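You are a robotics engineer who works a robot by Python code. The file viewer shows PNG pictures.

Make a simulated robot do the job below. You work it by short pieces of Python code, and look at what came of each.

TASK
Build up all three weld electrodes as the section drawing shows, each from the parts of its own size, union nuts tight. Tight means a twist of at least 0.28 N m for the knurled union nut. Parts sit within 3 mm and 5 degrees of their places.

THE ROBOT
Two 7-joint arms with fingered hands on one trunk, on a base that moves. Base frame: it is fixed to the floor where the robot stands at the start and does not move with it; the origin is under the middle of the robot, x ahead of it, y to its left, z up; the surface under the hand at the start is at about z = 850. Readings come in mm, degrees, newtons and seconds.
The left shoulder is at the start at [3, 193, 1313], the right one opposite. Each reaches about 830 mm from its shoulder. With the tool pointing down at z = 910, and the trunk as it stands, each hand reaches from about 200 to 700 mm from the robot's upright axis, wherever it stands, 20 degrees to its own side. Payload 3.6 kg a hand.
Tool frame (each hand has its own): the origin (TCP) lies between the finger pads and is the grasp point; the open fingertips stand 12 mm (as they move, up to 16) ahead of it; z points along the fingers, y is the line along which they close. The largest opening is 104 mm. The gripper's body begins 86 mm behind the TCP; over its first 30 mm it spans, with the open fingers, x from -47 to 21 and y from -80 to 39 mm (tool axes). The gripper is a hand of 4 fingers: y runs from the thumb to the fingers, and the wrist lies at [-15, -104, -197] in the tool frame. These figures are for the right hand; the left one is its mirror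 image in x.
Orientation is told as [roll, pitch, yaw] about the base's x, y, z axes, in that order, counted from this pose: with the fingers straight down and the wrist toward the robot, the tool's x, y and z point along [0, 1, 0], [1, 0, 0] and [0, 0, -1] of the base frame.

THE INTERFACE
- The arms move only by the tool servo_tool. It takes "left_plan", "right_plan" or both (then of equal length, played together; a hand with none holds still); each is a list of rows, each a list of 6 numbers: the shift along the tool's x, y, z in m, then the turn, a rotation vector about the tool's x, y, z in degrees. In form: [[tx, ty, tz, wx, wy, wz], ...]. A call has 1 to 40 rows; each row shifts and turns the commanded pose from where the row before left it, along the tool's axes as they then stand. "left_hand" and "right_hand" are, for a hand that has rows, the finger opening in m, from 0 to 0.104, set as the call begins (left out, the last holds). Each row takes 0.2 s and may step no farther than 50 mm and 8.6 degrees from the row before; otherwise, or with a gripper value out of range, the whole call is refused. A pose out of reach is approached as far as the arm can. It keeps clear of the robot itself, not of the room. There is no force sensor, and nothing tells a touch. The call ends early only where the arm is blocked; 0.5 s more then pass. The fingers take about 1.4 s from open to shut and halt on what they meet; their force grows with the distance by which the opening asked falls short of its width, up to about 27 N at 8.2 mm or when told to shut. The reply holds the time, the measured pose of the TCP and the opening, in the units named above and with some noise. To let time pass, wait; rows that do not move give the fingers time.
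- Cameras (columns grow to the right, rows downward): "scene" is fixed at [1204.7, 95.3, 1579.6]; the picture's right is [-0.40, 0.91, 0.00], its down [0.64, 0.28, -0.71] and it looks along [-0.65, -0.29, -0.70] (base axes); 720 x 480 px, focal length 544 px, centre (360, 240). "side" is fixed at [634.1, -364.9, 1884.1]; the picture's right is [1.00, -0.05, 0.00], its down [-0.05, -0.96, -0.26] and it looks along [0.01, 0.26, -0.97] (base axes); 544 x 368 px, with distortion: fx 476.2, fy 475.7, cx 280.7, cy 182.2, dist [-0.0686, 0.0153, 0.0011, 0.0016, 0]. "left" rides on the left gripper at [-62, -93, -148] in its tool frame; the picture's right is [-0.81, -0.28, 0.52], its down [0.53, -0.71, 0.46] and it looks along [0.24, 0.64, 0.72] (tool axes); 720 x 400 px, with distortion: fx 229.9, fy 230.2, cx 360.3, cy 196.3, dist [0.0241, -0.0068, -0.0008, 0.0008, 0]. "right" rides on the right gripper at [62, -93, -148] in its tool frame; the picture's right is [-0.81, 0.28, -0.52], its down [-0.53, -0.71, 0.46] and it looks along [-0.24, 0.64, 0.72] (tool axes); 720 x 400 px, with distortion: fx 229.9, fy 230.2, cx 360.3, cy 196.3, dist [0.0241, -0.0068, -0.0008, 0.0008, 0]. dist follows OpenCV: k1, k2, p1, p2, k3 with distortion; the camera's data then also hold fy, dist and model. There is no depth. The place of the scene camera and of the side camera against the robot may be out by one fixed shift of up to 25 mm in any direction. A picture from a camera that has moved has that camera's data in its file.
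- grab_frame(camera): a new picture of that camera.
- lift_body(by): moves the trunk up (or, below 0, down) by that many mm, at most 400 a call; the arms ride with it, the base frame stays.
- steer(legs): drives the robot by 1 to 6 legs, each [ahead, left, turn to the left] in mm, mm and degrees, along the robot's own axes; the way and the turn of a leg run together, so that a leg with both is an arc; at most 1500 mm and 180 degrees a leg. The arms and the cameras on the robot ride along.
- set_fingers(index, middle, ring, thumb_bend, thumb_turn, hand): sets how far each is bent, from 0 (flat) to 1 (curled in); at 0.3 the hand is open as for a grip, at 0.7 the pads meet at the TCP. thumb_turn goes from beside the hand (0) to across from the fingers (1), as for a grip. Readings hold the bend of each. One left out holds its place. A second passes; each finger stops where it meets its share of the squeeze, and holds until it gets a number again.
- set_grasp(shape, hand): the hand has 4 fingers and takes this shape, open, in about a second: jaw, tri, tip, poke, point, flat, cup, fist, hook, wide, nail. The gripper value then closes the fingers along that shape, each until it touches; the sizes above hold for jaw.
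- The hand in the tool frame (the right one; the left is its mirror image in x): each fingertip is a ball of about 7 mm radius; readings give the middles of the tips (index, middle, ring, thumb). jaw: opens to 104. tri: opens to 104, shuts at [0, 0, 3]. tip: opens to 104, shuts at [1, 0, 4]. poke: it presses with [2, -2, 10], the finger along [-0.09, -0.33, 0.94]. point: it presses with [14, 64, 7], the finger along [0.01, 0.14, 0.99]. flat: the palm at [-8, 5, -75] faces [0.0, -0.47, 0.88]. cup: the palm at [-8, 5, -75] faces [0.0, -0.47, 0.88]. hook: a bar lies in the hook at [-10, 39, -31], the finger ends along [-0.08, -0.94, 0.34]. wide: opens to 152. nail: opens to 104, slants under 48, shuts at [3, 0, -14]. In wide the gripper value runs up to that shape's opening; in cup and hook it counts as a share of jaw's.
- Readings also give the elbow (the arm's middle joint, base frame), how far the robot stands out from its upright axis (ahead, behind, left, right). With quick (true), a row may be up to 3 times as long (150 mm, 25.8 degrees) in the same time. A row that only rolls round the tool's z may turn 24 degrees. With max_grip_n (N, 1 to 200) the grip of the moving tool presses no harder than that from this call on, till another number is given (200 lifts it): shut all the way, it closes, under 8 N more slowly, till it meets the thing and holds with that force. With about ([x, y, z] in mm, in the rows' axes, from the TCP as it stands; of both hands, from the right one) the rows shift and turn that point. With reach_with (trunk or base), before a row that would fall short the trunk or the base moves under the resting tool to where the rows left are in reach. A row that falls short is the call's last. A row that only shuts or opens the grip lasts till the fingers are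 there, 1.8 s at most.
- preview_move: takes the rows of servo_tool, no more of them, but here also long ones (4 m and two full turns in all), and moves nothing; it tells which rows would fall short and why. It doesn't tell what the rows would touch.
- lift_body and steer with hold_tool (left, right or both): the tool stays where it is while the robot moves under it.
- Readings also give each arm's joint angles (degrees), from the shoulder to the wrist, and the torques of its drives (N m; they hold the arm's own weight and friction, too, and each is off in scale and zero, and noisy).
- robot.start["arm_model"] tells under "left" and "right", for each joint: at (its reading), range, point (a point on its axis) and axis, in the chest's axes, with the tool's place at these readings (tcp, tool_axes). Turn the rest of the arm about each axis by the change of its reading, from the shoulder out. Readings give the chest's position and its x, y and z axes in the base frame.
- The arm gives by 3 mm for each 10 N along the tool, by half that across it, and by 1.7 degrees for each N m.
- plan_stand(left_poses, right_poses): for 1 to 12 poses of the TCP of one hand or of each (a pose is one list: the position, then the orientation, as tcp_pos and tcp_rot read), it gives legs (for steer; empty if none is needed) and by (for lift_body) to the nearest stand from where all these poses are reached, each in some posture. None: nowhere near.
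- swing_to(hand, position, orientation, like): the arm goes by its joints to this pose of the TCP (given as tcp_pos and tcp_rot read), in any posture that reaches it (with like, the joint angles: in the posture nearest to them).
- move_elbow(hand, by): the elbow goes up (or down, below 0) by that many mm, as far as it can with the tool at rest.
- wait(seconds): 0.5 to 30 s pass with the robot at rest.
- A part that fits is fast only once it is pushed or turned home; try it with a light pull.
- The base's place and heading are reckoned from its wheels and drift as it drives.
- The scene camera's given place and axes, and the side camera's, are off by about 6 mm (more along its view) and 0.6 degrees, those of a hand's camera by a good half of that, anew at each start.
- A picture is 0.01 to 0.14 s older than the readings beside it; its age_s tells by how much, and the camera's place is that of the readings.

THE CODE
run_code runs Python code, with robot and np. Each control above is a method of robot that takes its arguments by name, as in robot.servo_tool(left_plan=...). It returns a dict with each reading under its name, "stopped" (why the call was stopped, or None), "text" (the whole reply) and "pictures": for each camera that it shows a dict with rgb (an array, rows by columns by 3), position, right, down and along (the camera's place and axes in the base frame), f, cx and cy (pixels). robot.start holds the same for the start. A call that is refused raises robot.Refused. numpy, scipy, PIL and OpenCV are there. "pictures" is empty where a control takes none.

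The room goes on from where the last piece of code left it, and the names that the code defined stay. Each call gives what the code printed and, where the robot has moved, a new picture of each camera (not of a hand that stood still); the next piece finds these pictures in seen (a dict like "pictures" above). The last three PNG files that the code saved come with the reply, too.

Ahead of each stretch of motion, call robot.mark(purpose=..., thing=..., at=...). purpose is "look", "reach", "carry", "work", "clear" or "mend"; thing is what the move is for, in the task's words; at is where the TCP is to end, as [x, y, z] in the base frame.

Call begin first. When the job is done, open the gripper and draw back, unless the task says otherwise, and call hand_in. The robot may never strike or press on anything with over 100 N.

Request:
begin()

```text
The code runs in /workdir/runs/start0.
time: 0.0
left_tcp_pos: [537.2, 59.9, 1187.3]
left_tcp_rot: [0.0, 0.0, 0.0]
left_finger_gap: 103.8
left_shape: jaw
left_bend: [0.3, 0.3, 0.3, 0.3, 0.97]
left_fingertips: [[-5.8, 57.3, 2.5], [10.7, 59.0, 4.1], [28.0, 59.3, -0.1], [0.0, -59.1, 1.9]]
left_joint angles: [78.1, 20.2, -49.8, 94.2, 38.9, -101.6, 49.1]
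left_joint torques: [18.52, 0.05, 5.21, 3.31, -0.39, 0.55, 0.28]
left_elbow: [295.8, 276.4, 1231.6]
right_tcp_pos: [468.3, -315.6, 1062.2]
right_tcp_rot: [-0.1, 0.0, -0.1]
right_finger_gap: 103.8
right_shape: jaw
right_bend: [0.3, 0.3, 0.3, 0.3, 0.97]
right_fingertips: [[5.8, 58.6, 3.3], [-11.1, 59.2, 4.0], [-28.3, 59.0, -0.2], [0.2, -59.2, 1.8]]
right_joint angles: [30.9, 28.4, 5.1, 110.4, 29.0, -97.5, 5.3]
right_joint torques: [11.16, 4.97, 4.16, 5.18, 0.0, 0.68, -0.03]
right_elbow: [142.1, -344.0, 1076.5]
trunk travel left (down, up): [-536.0, 0.0]
robot x, y, heading: [0.4, -0.6, -0.1]
stands out: [613.0, 260.0, 354.0, 408.0]
chest position: [-17.4, 0.1, 1315.7]
chest axes: [[0.993, 0.0, -0.1183], [0.0, 1.0, 0.0], [0.1183, 0.0, 0.993]]
at 0 s; pictures: scene, right, left, side
```

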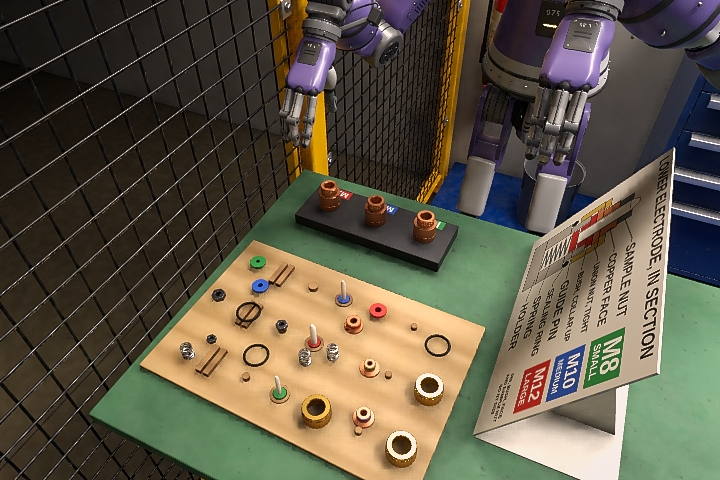

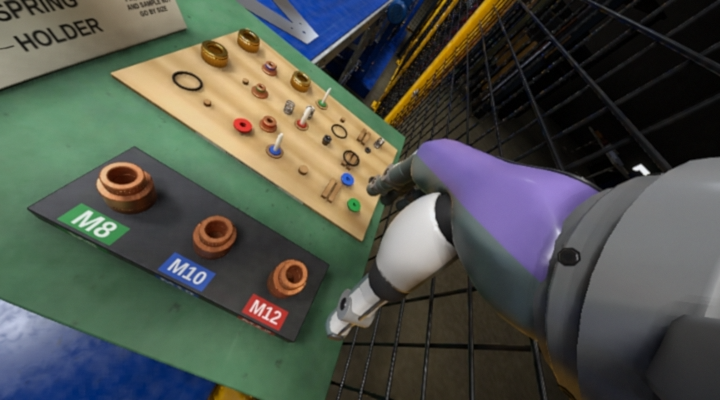

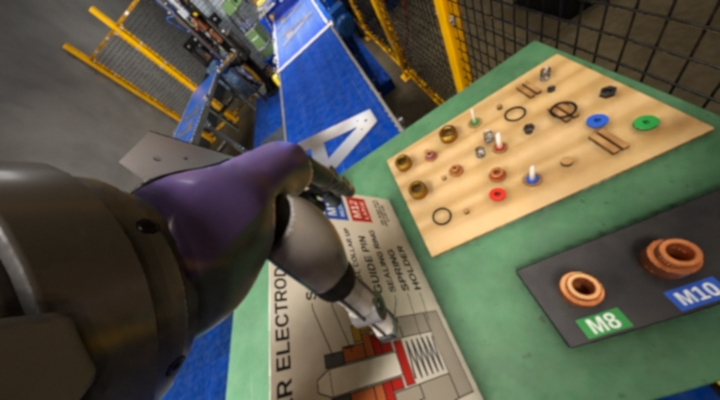

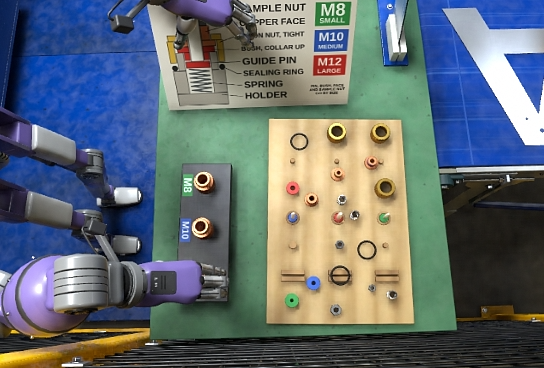

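```python
import numpy as np, cv2, os
from PIL import Image
print(os.getcwd())
S=robot.start
print(S.keys())
for k,v in S['pictures'].items():
    print(k,{kk:(vv if kk!='rgb' else vv.shape) for kk,vv in v.items()})
print(S['arm_model'])
def crop(pic,box,s,name):
    a=pic['rgb'] if isinstance(pic,dict) else pic
    im=Image.fromarray(np.asarray(a).astype(np.uint8)).crop(box)
    im=im.resize((int(im.width*s),int(im.height*s)),Image.LANCZOS); im.save(name); return im
P=S['pictures']
crop(P['scene'],(130,220,500,480),3.5,'a.png')
crop(P['side'],(255,105,425,335),5,'b.png')
im=crop(P['scene'],(470,140,690,450),4,'c.png'); im.rotate(90,expand=True).save('c.png')
```

```text
/workdir/runs/start0
dict_keys(['stopped', 'text', 'time', 'left_tcp_pos', 'left_tcp_rot', 'left_finger_gap', 'left_shape', 'left_bend', 'left_fingertips', 'left_joint angles', 'left_joint torques', 'left_elbow', 'right_tcp_pos', 'right_tcp_rot', 'right_finger_gap', 'right_shape', 'right_bend', 'right_fingertips', 'right_joint angles', 'right_joint torques', 'right_elbow', 'trunk travel left (down, up)', 'robot x, y, heading', 'stands out', 'chest position', 'chest axes', 'pictures', 'arm_model'])
scene {'position': array([1204.7,   95.3, 1579.6]), 'right': array([-0.4043,  0.9146,  0.    ]), 'down': array([ 0.6411,  0.2834, -0.7132]), 'along': array([-0.6523, -0.2883, -0.701 ]), 'f': 544.3, 'cx': 360.0, 'cy': 240.0, 'age_s': 0.017, 'rgb': (480, 720, 3)}
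right {'position': array([ 377.1, -252. , 1209.1]), 'right': array([ 0.2739, -0.81  ,  0.5186]), 'down': array([-0.7134, -0.5327, -0.4552]), 'along': array([ 0.645 , -0.2453, -0.7237]), 'f': 229.9, 'cx': 360.3, 'cy': 196.3, 'fy': 230.2, 'dist': array([ 0.0241, -0.0068, -0.0008,  0.0008,  0.    ]), 'model': 'radial', 'age_s': 0.017, 'rgb': (400, 720, 3)}
left {'position': array([ 442.7,   -2.8, 1334.7]), 'right': array([-0.2744, -0.8104, -0.5177]), 'down': array([-0.7138,  0.5324, -0.455 ]), 'along': array([ 0.6443,  0.2447, -0.7245]), 'f': 229.9, 'cx': 360.3, 'cy': 196.3, 'fy': 230.2, 'dist': array([ 0.0241, -0.0068, -0.0008,  0.0008,  0.    ]), 'model': 'radial', 'age_s': 0.025, 'rgb': (400, 720, 3)}
side {'position': array([ 634.1, -364.9, 1884.1]), 'right': array([ 0.9985, -0.054 ,  0.    ]), 'down': array([-0.0522, -0.9646, -0.2583]), 'along': array([ 0.014 ,  0.258 , -0.9661]), 'f': 476.2, 'cx': 280.7, 'cy': 182.2, 'fy': 475.7, 'dist': array([-0.0686,  0.0153,  0.0011,  0.0016,  0.    ]), 'model': 'radial', 'age_s': 0.015, 'rgb': (368, 544, 3)}
{'left': {'at': [78.1, 20.22, -49.78, 94.16, 38.88, -101.64, 49.05], 'range': [[-66.0, 170.0], [-23.0, 147.0], [-147.0, 147.0], [2.0, 144.0], [-164.0, 164.0], [-115.0, 115.0], [-172.0, 172.0]], 'point': [[20.0, 124.6, 0.0], [20.0, 192.6, 0.0], [105.9, 224.9, -18.1], [317.9, 279.5, -43.5], [375.3, 219.9, 6.4], [438.7, 75.0, 122.0], [476.7, 75.0, 82.3]], 'axis': [[0.0, -1.0, 0.0], [0.2062, 0.0, 0.9785], [-0.9182, -0.3456, 0.1935], [0.0609, -0.6059, -0.7932], [-0.3237, 0.7397, -0.5899], [-0.5452, -0.6554, -0.5227], [-0.692, 0.0, 0.7219]], 'slides': [False, False, False, False, False, False, False], 'tcp': [565.7, 60.0, -61.6], 'tool_axes': [[-0.0001, 1.0, -0.0001], [0.993, 0.0001, 0.1183], [0.1183, -0.0001, -0.993]]}, 'right': {'at':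 [30.94, 28.37, 5.14, 110.38, 29.05, -97.47, 5.31], 'range': [[-66.0, 170.0], [-23.0, 147.0], [-147.0, 147.0], [2.0, 144.0], [-164.0, 164.0], [-115.0, 115.0], [-172.0, 172.0]], 'point': [[20.0, -124.6, 0.0], [20.0, -192.6, 0.0], [62.3, -237.1, -70.6], [185.4, -343.2, -219.5], [263.6, -348.5, -162.9], [385.6, -330.6, -10.7], [423.6, -330.6, -50.4]], 'axis': [[0.0, -1.0, 0.0], [-0.8577, 0.0, -0.5141], [0.4524, -0.4752, -0.7547], [-0.3201, -0.8763, 0.36], [0.6227, 0.0917, 0.777], [0.0668, -0.9957, 0.064], [0.692, 0.0001, -0.7219]], 'slides': [False, False, False, False, False, False, False], 'tcp': [512.6, -315.6, -194.3], 'tool_axes': [[0.0001, 1.0, 0.0001], [0.993, -0.0001, 0.1181], [0.1181, 0.0001, -0.993]]}}
at 0 s; pictures: a.png, b.png, c.png
```

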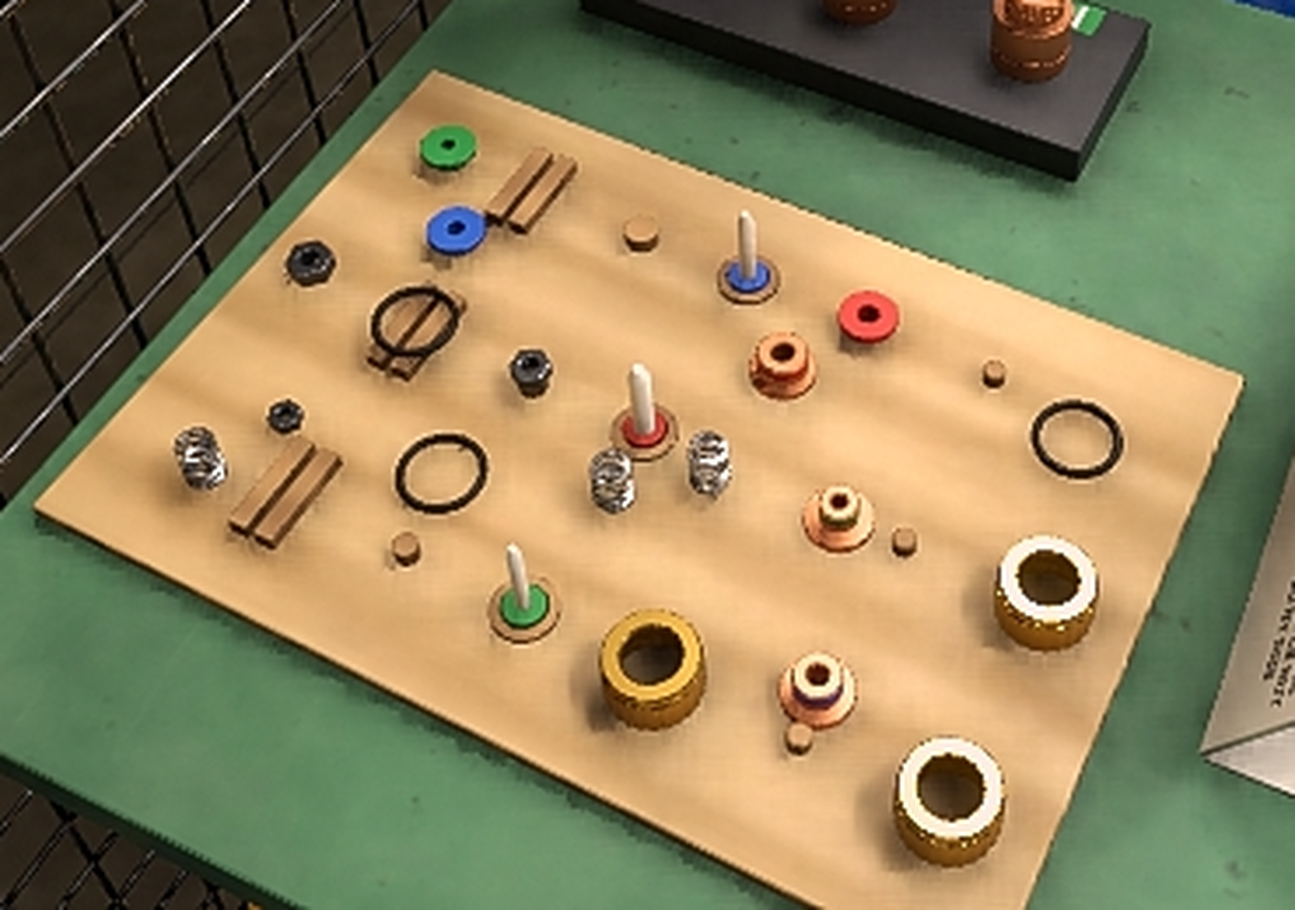

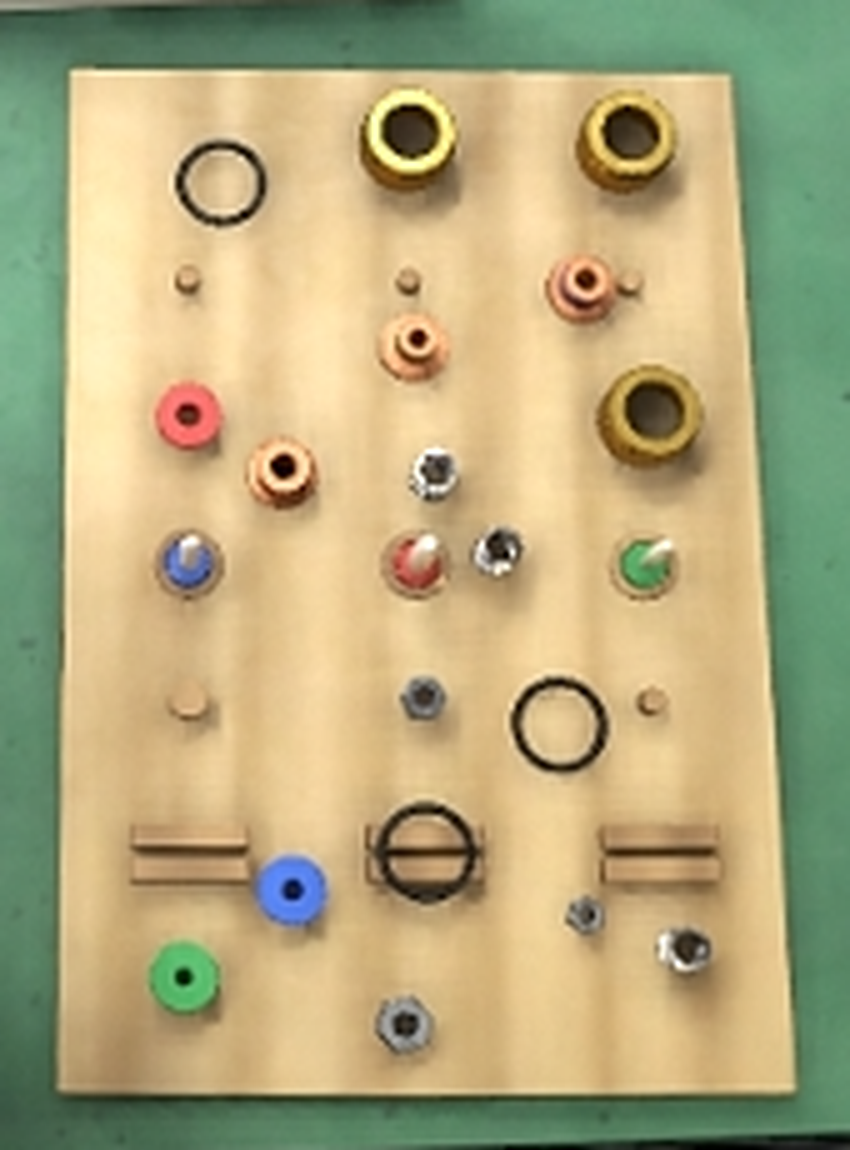

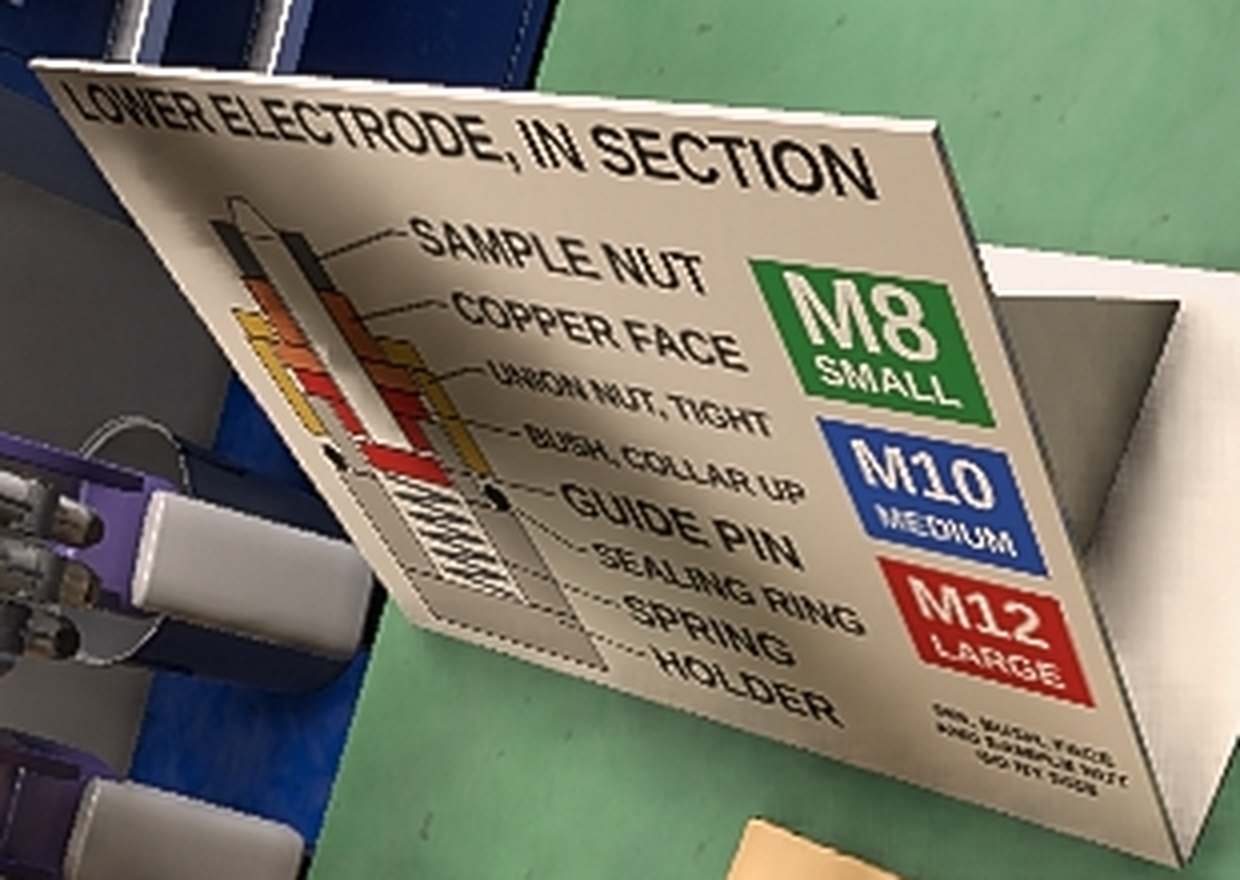

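```python
crop(P['side'],(150,0,360,115),6,'a.png')
im=crop(P['left'],(260,180,490,400),5,'b.png'); im.rotate(-90,expand=True).save('b.png')
crop(P['scene'],(285,165,475,275),7,'c.png')
```

```text
at 0 s; pictures: a.png, b.png, c.png
```

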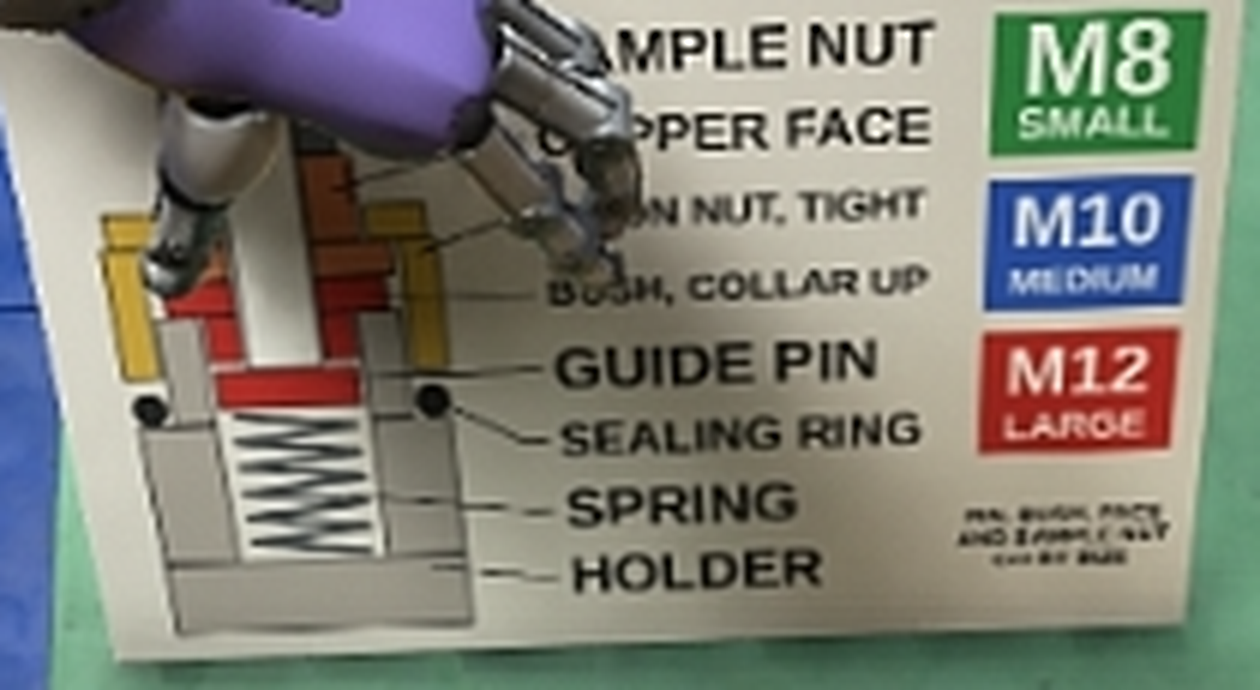

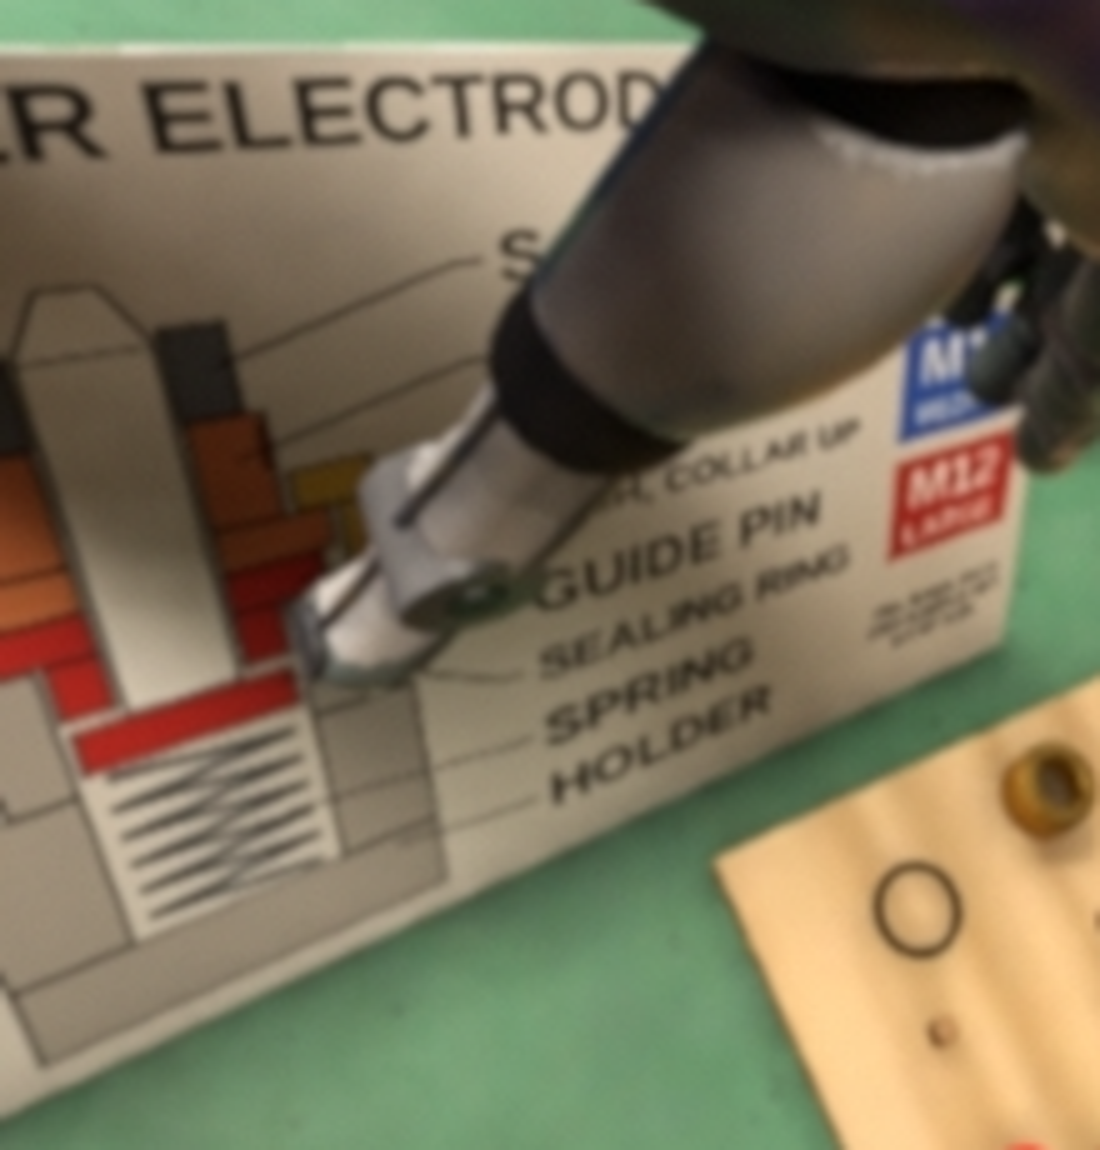

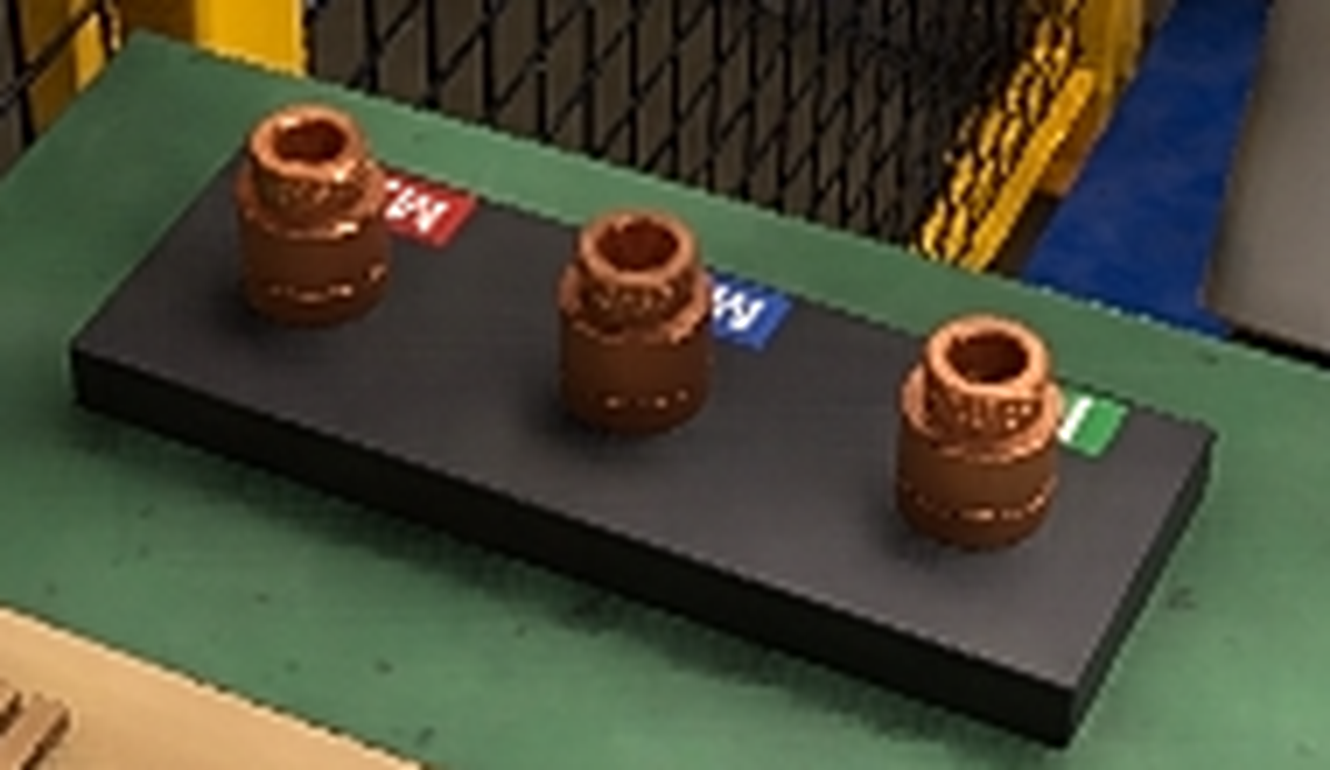

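```python
def avg(cam,n=8):
    ps=[]
    for i in range(n):
        r=robot.grab_frame(camera=cam); ps.append(r['pictures'][cam])
    p=dict(ps[-1]); p['rgb']=np.mean([q['rgb'].astype(float) for q in ps],0)
    for k in ['position','right','down','along']:
        p[k]=np.mean([q[k] for q in ps],0)
    p['all']=ps
    return p,r
A0={}
for c in ['scene','side','right','left']:
    A0[c],r=avg(c,8)
    print(c,np.std([q['position'] for q in A0[c]['all']],0),np.std([q['along'] for q in A0[c]['all']],0), np.std([q['rgb'].astype(float) for q in A0[c]['all']],0).mean())
print(r['text'])
crop(A0['right'],(100,15,420,250),4,'a.png')
crop(A0['left'],(375,30,720,270),4,'b.png')
crop(A0['right'],(20,130,340,350),4,'c.png')
```

```text
scene [0.00000000e+00 1.42108547e-14 2.27373675e-13] [0.00000000e+00 0.00000000e+00 1.11022302e-16] 0.6824835457364908
side [0.00000000e+00 5.68434189e-14 2.27373675e-13] [0. 0. 0.] 0.7388508361019862
right [5.68434189e-14 0.00000000e+00 2.27373675e-13] [0.00000000e+00 2.77555756e-17 0.00000000e+00] 3.0482535419515515
left [5.68434189e-14 4.44089210e-16 0.00000000e+00] [0.00000000e+00 2.77555756e-17 0.00000000e+00] 3.114660377038034
taken
at 0 s; pictures: a.png, b.png, c.png
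```

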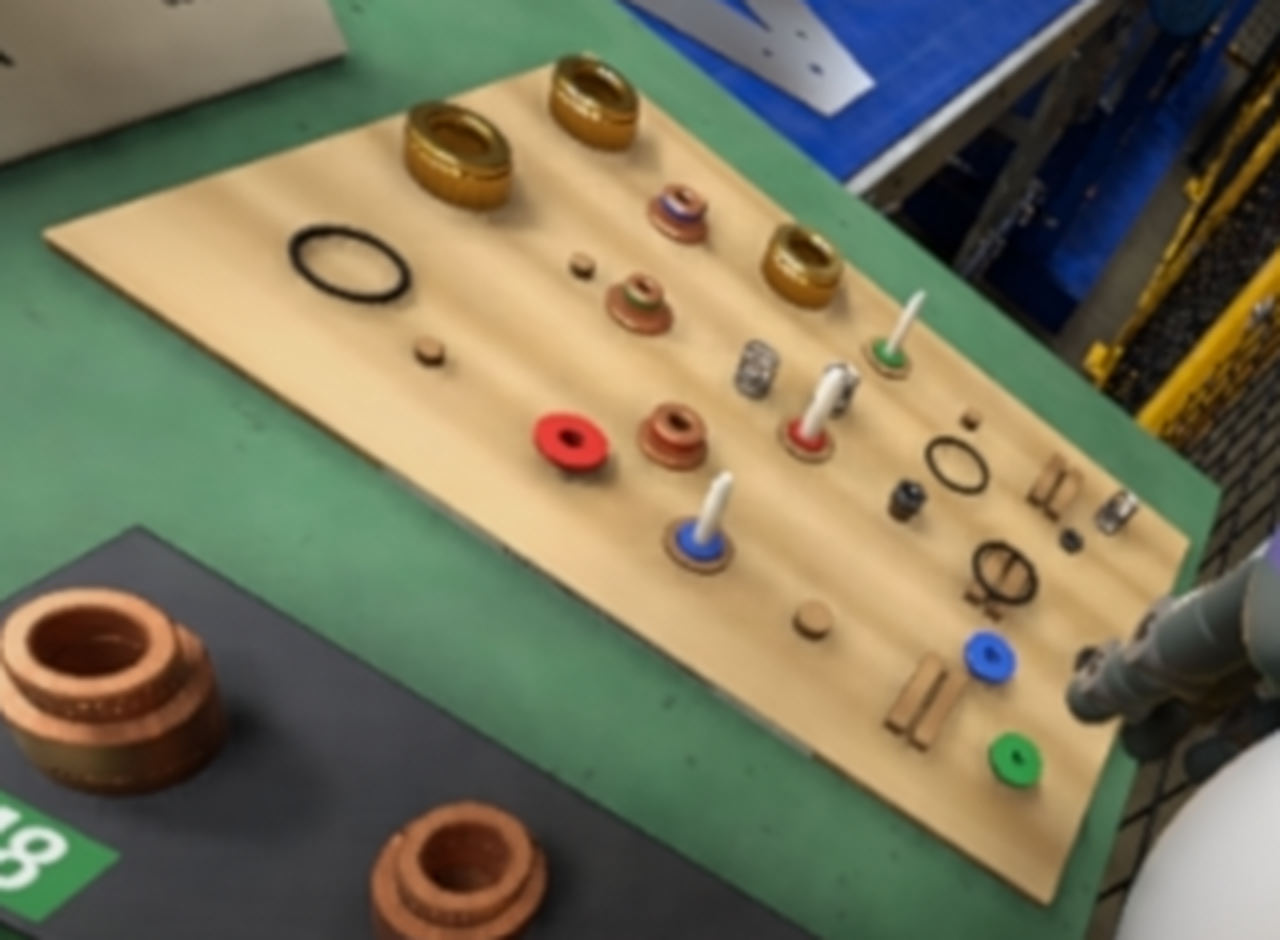

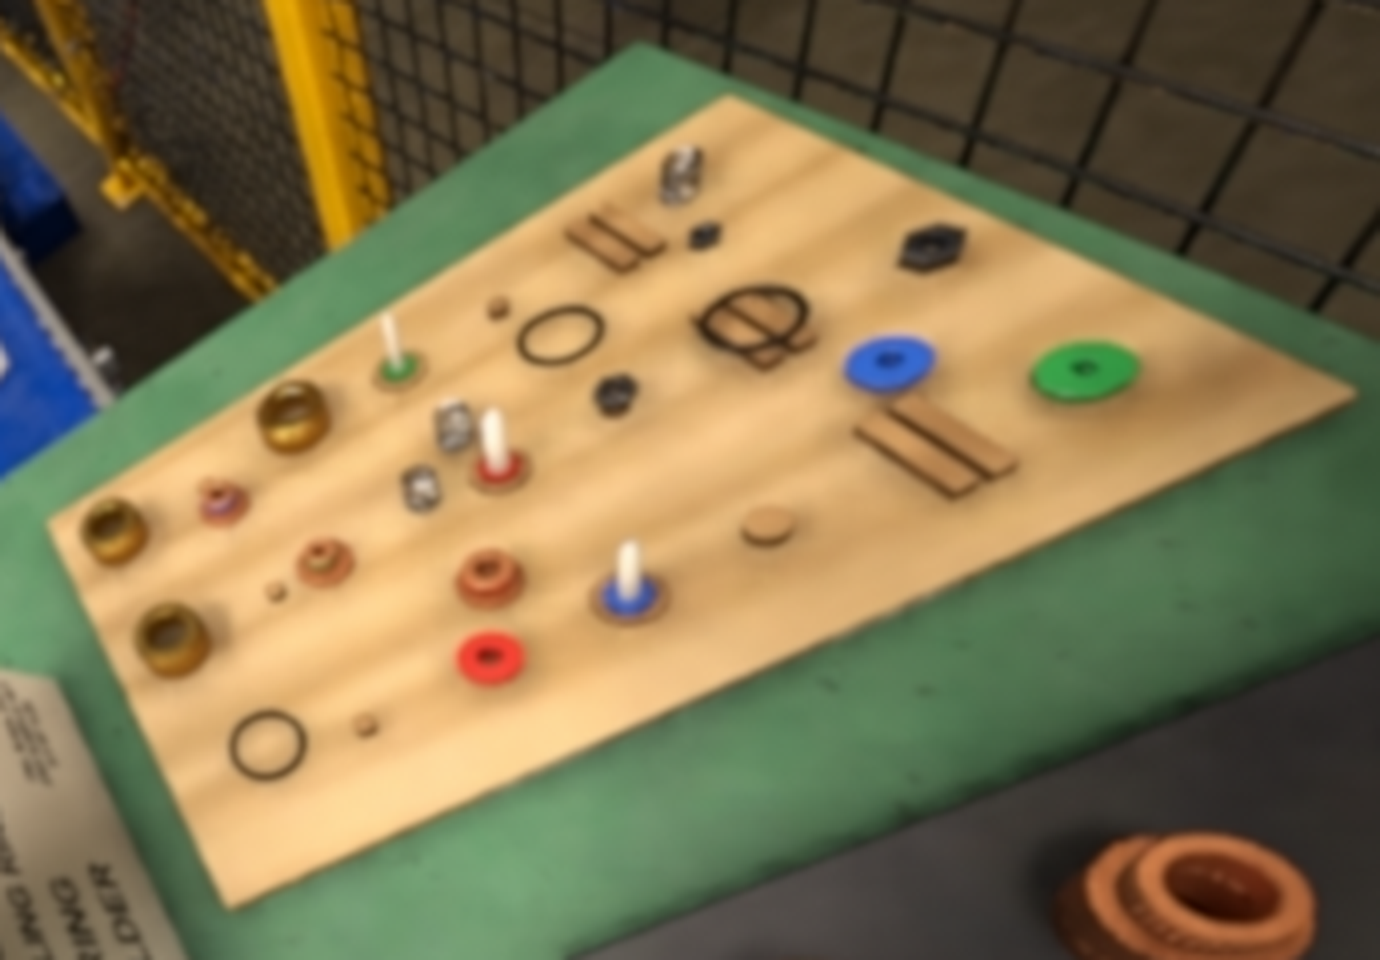

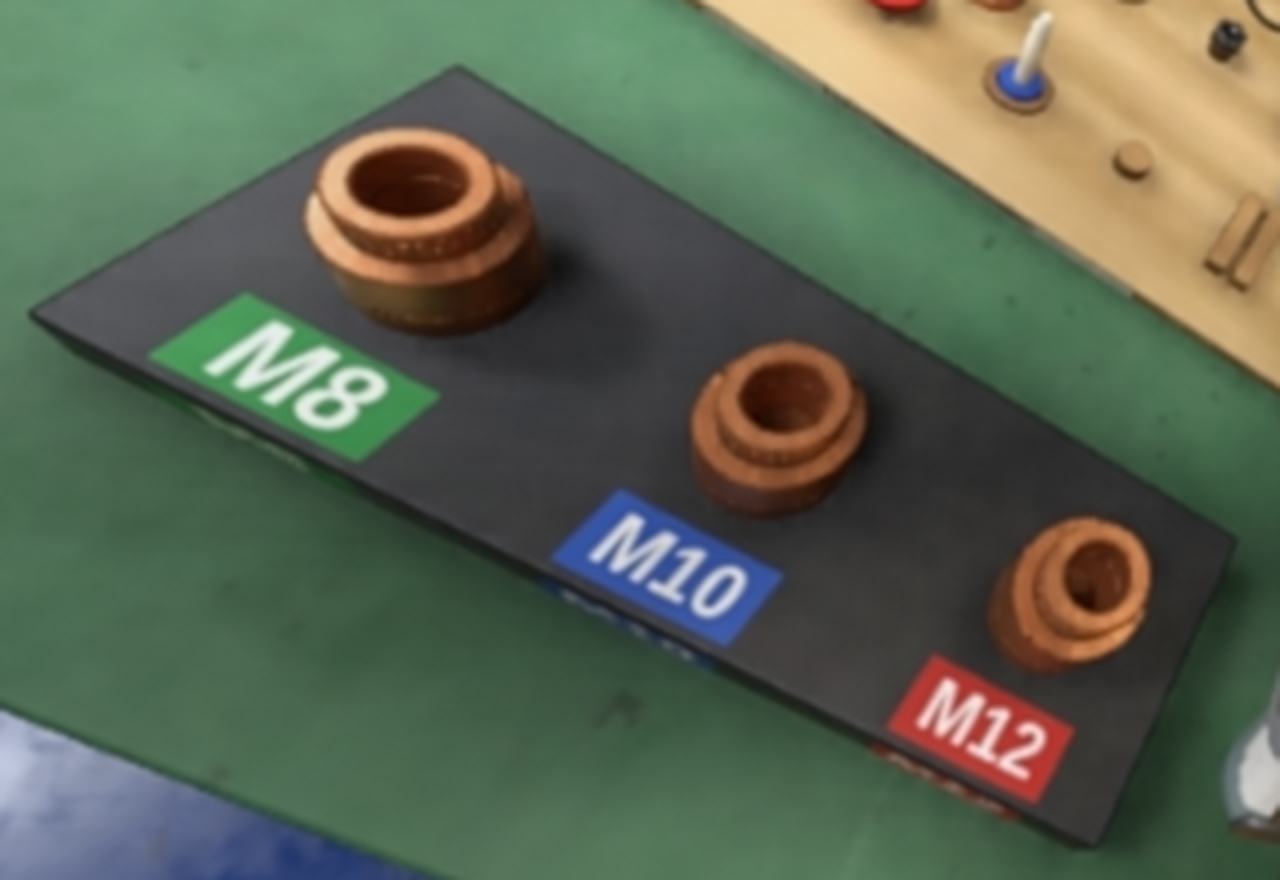

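```python
from scipy.spatial.transform import Rotation as Rot
from scipy.optimize import least_squares
def camR(p):
    M=np.array([p['right'],p['down'],p['along']],float).T
    U,_,Vt=np.linalg.svd(M); return U@Vt
def proj_c(p,Xc):
    Xc=np.asarray(Xc,float)
    x=Xc[...,0]/Xc[...,2]; y=Xc[...,1]/Xc[...,2]
    if 'dist' in p:
        k1,k2,p1,p2,k3=p['dist']; r2=x*x+y*y; f=1+k1*r2+k2*r2*r2+k3*r2**3
        x,y=x*f+2*p1*x*y+p2*(r2+2*x*x), y*f+p1*(r2+2*y*y)+2*p2*x*y
    return np.stack([p['f']*x+p['cx'],p.get('fy',p['f'])*y+p['cy']],-1)
def proj(p,X,d=None):
    R=camR(p); t=np.array(p['position'],float)
    if d is not None:
        t=t+R@d[:3]; R=R@Rot.from_rotvec(np.radians(d[3:6])).as_matrix()
    return proj_c(p,(np.asarray(X,float)-t)@R)
def ray(p,uv,d=None):
    R=camR(p); t=np.array(p['position'],float)
    if d is not None:
        t=t+R@d[:3]; R=R@Rot.from_rotvec(np.radians(d[3:6])).as_matrix()
    K=np.array([[p['f'],0,p['cx']],[0,p.get('fy',p['f']),p['cy']],[0,0,1]])
    xy=cv2.undistortPointsIter(np.array(uv,float).reshape(1,1,2),K,np.array(p.get('dist',np.zeros(5)),float),None,None,(3,50,1e-9)).ravel()
    v=R@np.array([xy[0],xy[1],1]); return t,v/np.linalg.norm(v)
def onz(p,uv,z,d=None):
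    t,v=ray(p,uv,d); return t+v*(z-t[2])/v[2]
def cv(o,s,D): return {k:np.array([o[0]+v[0]/s,o[1]+v[1]/s]) for k,v in D.items()}
obs={}
obs['scene']=cv((130,220),3.5,dict(A=(1243,376),B=(435,70),C=(35,509),bG=(448,146),bB=(456,229),bR=(868,315),r1=(1077,439),r2=(441,473),r3=(415,321),fR=(783,352),fG=(839,501),fB=(817,675),u1=(1047,576),u2=(950,786),u3=(652,655),pB=(745,213),pR=(639,366),pG=(513,546),n12=(310,259),n10=(531,364),n8=(286,412),s1=(709,447),s2=(611,466),s3=(197,443)))
obs['scene'].update(cv((285,165),7,dict(h12=(308,141),h10=(637,246),h8=(987,355),K1=(1216,432),K2=(1075,690),K3=(71,345))))
obs['side']=cv((255,105),5,dict(A=(70,70),B=(58,1092),C=(797,1092),D=(731,74),bG=(184,977),bB=(292,890),bR=(188,414),r1=(221,183),r2=(560,724),r3=(426,851),fR=(283,466),fG=(417,338),fB=(586,278),u1=(411,130),u2=(631,131),u3=(655,408),n12=(405,1024),n10=(424,696),n8=(587,914),s1=(436,468),s2=(502,545),s3=(689,946)))
obs['right']=cv((100,15),4,dict(A=(43,234),B=(1049,904),C=(1190,543),bG=(1016,758),bB=(990,656),bR=(571,439),r1=(349,263),r2=(957,465),r3=(1005,573),fR=(677,422),fG=(644,289),fB=(683,197),u1=(459,137),u2=(596,85),u3=(806,253),pB=(725,474),pR=(838,366),pG=(921,292),n10=(909,492),n8=(1072,538),s1=(761,352),s3=(1123,501)))
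obs['right'].update(cv((20,130),4,dict(h8=(408,180),h10=(786,396),h12=(1096,574),K1=(29,315),K2=(458,65),K3=(1238,541),K4=(1097,846))))
obs['left']=cv((375,30),4,dict(A=(230,909),B=(1358,393),C=(731,94),D=(47,523),bG=(1085,369),bB=(890,361),bR=(490,656),r1=(267,745),r2=(561,335),r3=(754,319),fR=(487,569),fG=(322,555),fB=(220,493),u1=(169,631),u2=(110,523),u3=(291,408),pB=(629,541),pR=(491,409),pG=(388,315),n12=(932,243),n10=(616,388),n8=(704,232),h10=(1223,888)))
obs['left'].update(dict(h8=np.array([583.5,288]),K1=np.array([570,347.]),K2=np.array([516.5,269.5])))
names=sorted(set(k for c in obs for k in obs[c]))
cams=list(obs)
def tri(rs):
    M=np.zeros((3,3)); b=np.zeros(3)
    for t,v in rs:
        Q=np.eye(3)-np.outer(v,v); M+=Q; b+=Q@t
    return np.linalg.lstsq(M,b,rcond=None)[0]
names=[n for n in names if sum(n in obs[c] for c in cams)>=2]
X0=np.array([tri([ray(A0[c],obs[c][n]) for c in cams if n in obs[c]]) for n in names])
sig={'scene':(15,.6),'side':(15,.6),'right':(2.5,.3),'left':(2.5,.3)}
def res(x):
    D=x[:24].reshape(4,6); X=x[24:].reshape(-1,3); r=[]
    for i,c in enumerate(cams):
        idx=[j for j,n in enumerate(names) if n in obs[c]]
        r+=list(((proj(A0[c],X[idx],D[i])-np.array([obs[c][names[j]] for j in idx]))/0.4).ravel())
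        r+=list(D[i,:3]/sig[c][0])+list(D[i,3:]/sig[c][1])
    zb=[X[names.index(n),2] for n in 'ABCD']; r+=list((np.array(zb)-np.mean(zb))/0.3)
    return np.array(r)
so=least_squares(res,np.r_[np.zeros(24),X0.ravel()],loss='soft_l1')
np.set_printoptions(precision=2,suppress=True,linewidth=150)
DC={c:so.x[6*i:6*i+6] for i,c in enumerate(cams)}; print(DC)
W={n:so.x[24+3*j:27+3*j] for j,n in enumerate(names)}
for n in names: print(n,W[n],[ (c,np.round(proj(A0[c],W[n],DC[c])-obs[c][n],1).tolist()) for c in cams if n in obs[c]])
```

```text
{'scene': array([  1.64, -12.72,   0.28,  -0.17,  -0.4 ,   0.45]), 'side': array([-4.27,  8.73, -8.84,  0.06, -0.08, -0.19]), 'right': array([-4.06,  0.51,  0.67,  0.01, -0.17,  0.07]), 'left': array([-0.17, -2.61, -0.8 , -0.  , -0.  , -0.02])}
A [623.36  58.28 851.82] [('scene', [0.2, -0.1]), ('side', [0.0, -0.0]), ('right', [-0.1, 0.1]), ('left', [0.2, -0.6])]
B [ 598.03 -402.53  851.9 ] [('scene', [-0.2, 0.1]), ('side', [0.2, 0.1]), ('right', [-0.6, -0.1]), ('left', [0.1, 0.1])]
C [ 908.66 -420.09  851.84] [('scene', [-0.3, -0.5]), ('side', [-0.1, 0.4]), ('right', [-0.5, -0.3]), ('left', [-0.4, 0.3])]
D [933.87  41.79 851.85] [('side', [0.1, -0.3]), ('left', [0.5, -0.0])]
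K1 [424.94 -47.8  868.13] [('scene', [-0.0, 0.3]), ('right', [0.0, -0.2]), ('left', [0.2, 0.2])]
K2 [534.08 -53.97 870.69] [('scene', [-0.5, -0.1]), ('right', [0.1, -0.0]), ('left', [-0.3, 0.4])]
K3 [ 518.31 -354.75  870.02] [('scene', [-0.3, -0.1]), ('right', [-0.2, -0.0])]
bB [ 700.71 -324.3   864.11] [('scene', [0.0, 0.0]), ('side', [0.0, -0.0]), ('right', [0.1, 0.0]), ('left', [0.0, 0.0])]
bG [ 653.08 -357.96  863.82] [('scene', [0.1, -0.0]), ('side', [0.0, -0.0]), ('right', [0.1, 0.1]), ('left', [-0.0, -0.0])]
bR [ 668.99 -114.51  864.14] [('scene', [0.1, -0.1]), ('side', [0.2, 0.1]), ('right', [0.0, -0.0]), ('left', [0.0, 0.1])]
fB [851.46 -61.67 870.17] [('scene', [0.0, -0.2]), ('side', [0.3, -0.0]), ('right', [-0.0, 0.3]), ('left', [-0.3, 0.0])]
fG [772.25 -85.75 868.88] [('scene', [-0.0, 0.0]), ('side', [-0.1, 0.1]), ('right', [-0.3, 0.1]), ('left', [-0.1, -0.8])]
fR [ 708.85 -140.94  869.43] [('scene', [0.1, 0.1]), ('side', [0.0, -0.2]), ('right', [0.1, 0.0]), ('left', [0.2, -0.0])]
h10 [ 471.46 -201.55  921.75] [('scene', [-0.2, -0.3]), ('right', [-0.0, 0.1]), ('left', [-0.2, 0.0])]
h12 [ 466.68 -301.3   921.77] [('scene', [0.3, 0.1]), ('right', [0.2, 0.0])]
h8 [ 476.47 -100.28  921.59] [('scene', [0.1, 0.0]), ('right', [-0.2, 0.2]), ('left', [0.0, -1.7])]
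n10 [ 762.16 -245.61  870.21] [('scene', [-0.0, 0.0]), ('side', [-0.1, -0.1]), ('right', [0.2, 0.0]), ('left', [-0.0, 0.1])]
n12 [ 744.74 -381.71  861.73] [('scene', [0.1, 0.1]), ('side', [0.1, -0.1]), ('left', [0.2, -0.1])]
n8 [ 825.3  -340.43  860.56] [('scene', [0.0, 0.2]), ('side', [-0.1, -0.2]), ('right', [0.2, -0.1]), ('left', [0.3, 0.0])]
pB [ 665.39 -179.55  904.34] [('scene', [0.2, 0.2]), ('right', [0.2, -0.2]), ('left', [0.3, 0.1])]
pG [ 865.68 -190.73  904.56] [('scene', [-0.0, -0.0]), ('right', [-0.4, 0.1]), ('left', [-0.0, -0.3])]
pR [ 766.02 -184.68  906.49] [('scene', [-0.3, -0.1]), ('right', [-0.0, -0.1]), ('left', [-0.1, 0.2])]
r1 [690.81  -2.13 855.56] [('scene', [0.1, -0.1]), ('side', [0.2, -0.4]), ('right', [0.0, 0.1]), ('left', [0.2, -0.0])]
r2 [ 822.46 -259.49  855.91] [('scene', [0.1, -0.0]), ('side', [0.1, 0.1]), ('right', [0.0, 0.0]), ('left', [-0.0, -0.0])]
r3 [ 758.64 -311.55  864.72] [('scene', [0.2, 0.0]), ('side', [0.0, 0.2]), ('right', [-0.2, -0.0]), ('left', [-0.0, -0.2])]
s1 [ 774.92 -147.16  877.97] [('scene', [-0.0, -0.0]), ('side', [0.1, -0.2]), ('right', [0.0, 0.1])]
s2 [ 800.5  -182.76  876.99] [('scene', [-0.1, 0.0]), ('side', [-0.1, -0.1])]
s3 [ 863.42 -356.99  877.6 ] [('scene', [0.1, 0.1]), ('side', [-0.0, 0.1]), ('right', [0.2, -0.0])]
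u1 [775.84  10.15 876.79] [('scene', [-0.1, 0.1]), ('side', [-0.5, 0.2]), ('right', [0.1, -0.2]), ('left', [-0.3, 0.2])]
u2 [876.68   5.14 876.9 ] [('scene', [-0.0, 0.0]), ('side', [-0.2, 0.1]), ('right', [0.1, 0.0]), ('left', [-0.3, -0.0])]
u3 [ 873.2  -125.33  875.74] [('scene', [-0.0, 0.1]), ('side', [-0.4, 0.2]), ('right', [0.1, -0.1]), ('left', [-0.2, 0.0])]
at 0 s; pictures: none, as the robot has not moved
```

```python
def sample(p,X,d=None):
    uv=proj(p,X,d).astype(np.float32)-0.5
    return cv2.remap(np.asarray(p['rgb'],np.float32),uv[...,0],uv[...,1],cv2.INTER_CUBIC)
def save(a,name): Image.fromarray(np.clip(a,0,255).astype(np.uint8)).save(name)
# drawing plane: bottom corners
def sc2(X,Y): # from rotated crop of scene
    return np.array([470+(880-Y)/4,140+X/4])
bl=tri([ray(A0['scene'],sc2(1180,868),DC['scene']),ray(A0['side'],(150+1185/6,622/6),DC['side'])])
print('bottom right',bl)
b2=onz(A0['side'],(150+118/6,660/6),bl[2],DC['side']); print(b2)
ex=(bl-b2)/np.linalg.norm(bl-b2)
# tilt from label corner M8 top right
m=tri([ray(A0['scene'],sc2(946,285),DC['scene']),ray(A0['side'],(150+1209/6,12/6),DC['side'])]); print(m)
ey=(m-bl); ey-=ex*(ey@ex); ey/=np.linalg.norm(ey); print(ex,ey)
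for nm,pt in [('tl',sc2(33,64)),('tr',sc2(937,128))]:
    t,v=ray(A0['scene'],pt,DC['scene']); n=np.cross(ex,ey); print(nm,t+v*((bl-t)@n)/(v@n))
s=4
uu,vv=np.meshgrid(np.arange(0,170*s)/s,np.arange(290*s,0,-1)/s)
X=b2+uu[...,None]*ex+vv[...,None]*ey
save(np.hstack([sample(A0[c],X,DC[c]) for c in ['scene','left']]),'a.png')
```

```text
bottom right [811.05  89.35 849.46]
[388.36  94.91 849.46]
[ 800.57  214.87 1069.93]
[ 1.   -0.01 -0.  ] [0.01 0.49 0.87]
tl [ 396.38  244.36 1112.45]
tr [ 816.17  240.48 1115.32]
at 0 s; pictures: a.png
```

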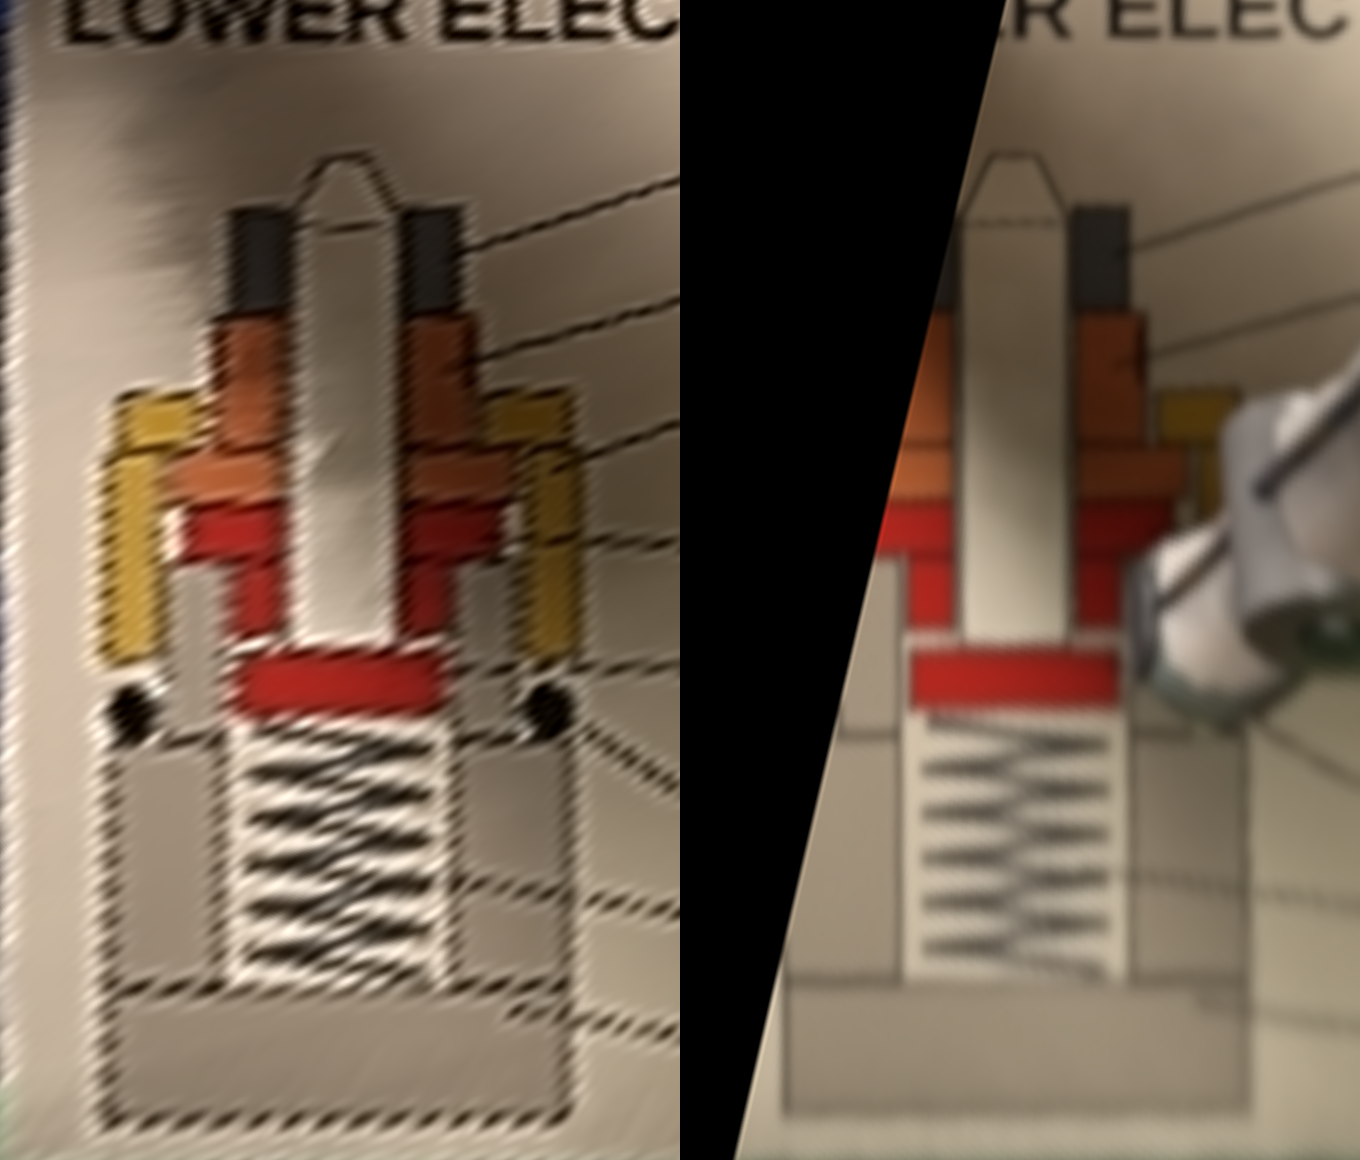

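```python
poses=[[477,-100,930,0,0,0],[467,-301,930,0,0,0],[477,-100,1010,0,0,0],[467,-301,1010,0,0,0],[877,5,865,0,0,0],[863,-357,862,0,0,0],[745,-382,856,0,0,0],[691,-2,856,0,0,0],[866,-191,880,0,0,0]]
r=robot.plan_stand(right_poses=poses); print(r['text'])
for yaw in [30,60,-30]:
    r=robot.plan_stand(right_poses=[p[:5]+[yaw] for p in poses]); print(yaw,r['text'])
for nm,uv in dict(t1=(152,338),t2=(160,60),t3=(457,331),f1=(200,345),f2=(400,340)).items(): print(nm,onz(A0['side'],uv,849,DC['side']))
crop(A0['side'],(0,100,280,368),4,'a.png')
crop(A0['scene'],(240,0,720,260),2.8,'b.png')
```

```text
legs: [[75.0, -75.0, 0.0], [0.0, 0.0, 30.0]]
by: -400.0
30 legs: None
by: None
60 legs: None
by: None
-30 legs: [[75.0, 0.0, 0.0], [0.0, 0.0, 30.0]]
by: -400.0
t1 [ 354.93 -421.63  849.  ]
t2 [361.94 230.38 849.  ]
t3 [ 998.65 -440.39  849.  ]
f1 [ 456.31 -439.9   849.  ]
f2 [ 875.43 -451.19  849.  ]
at 0 s; pictures: scene, side, a.png, b.png
```

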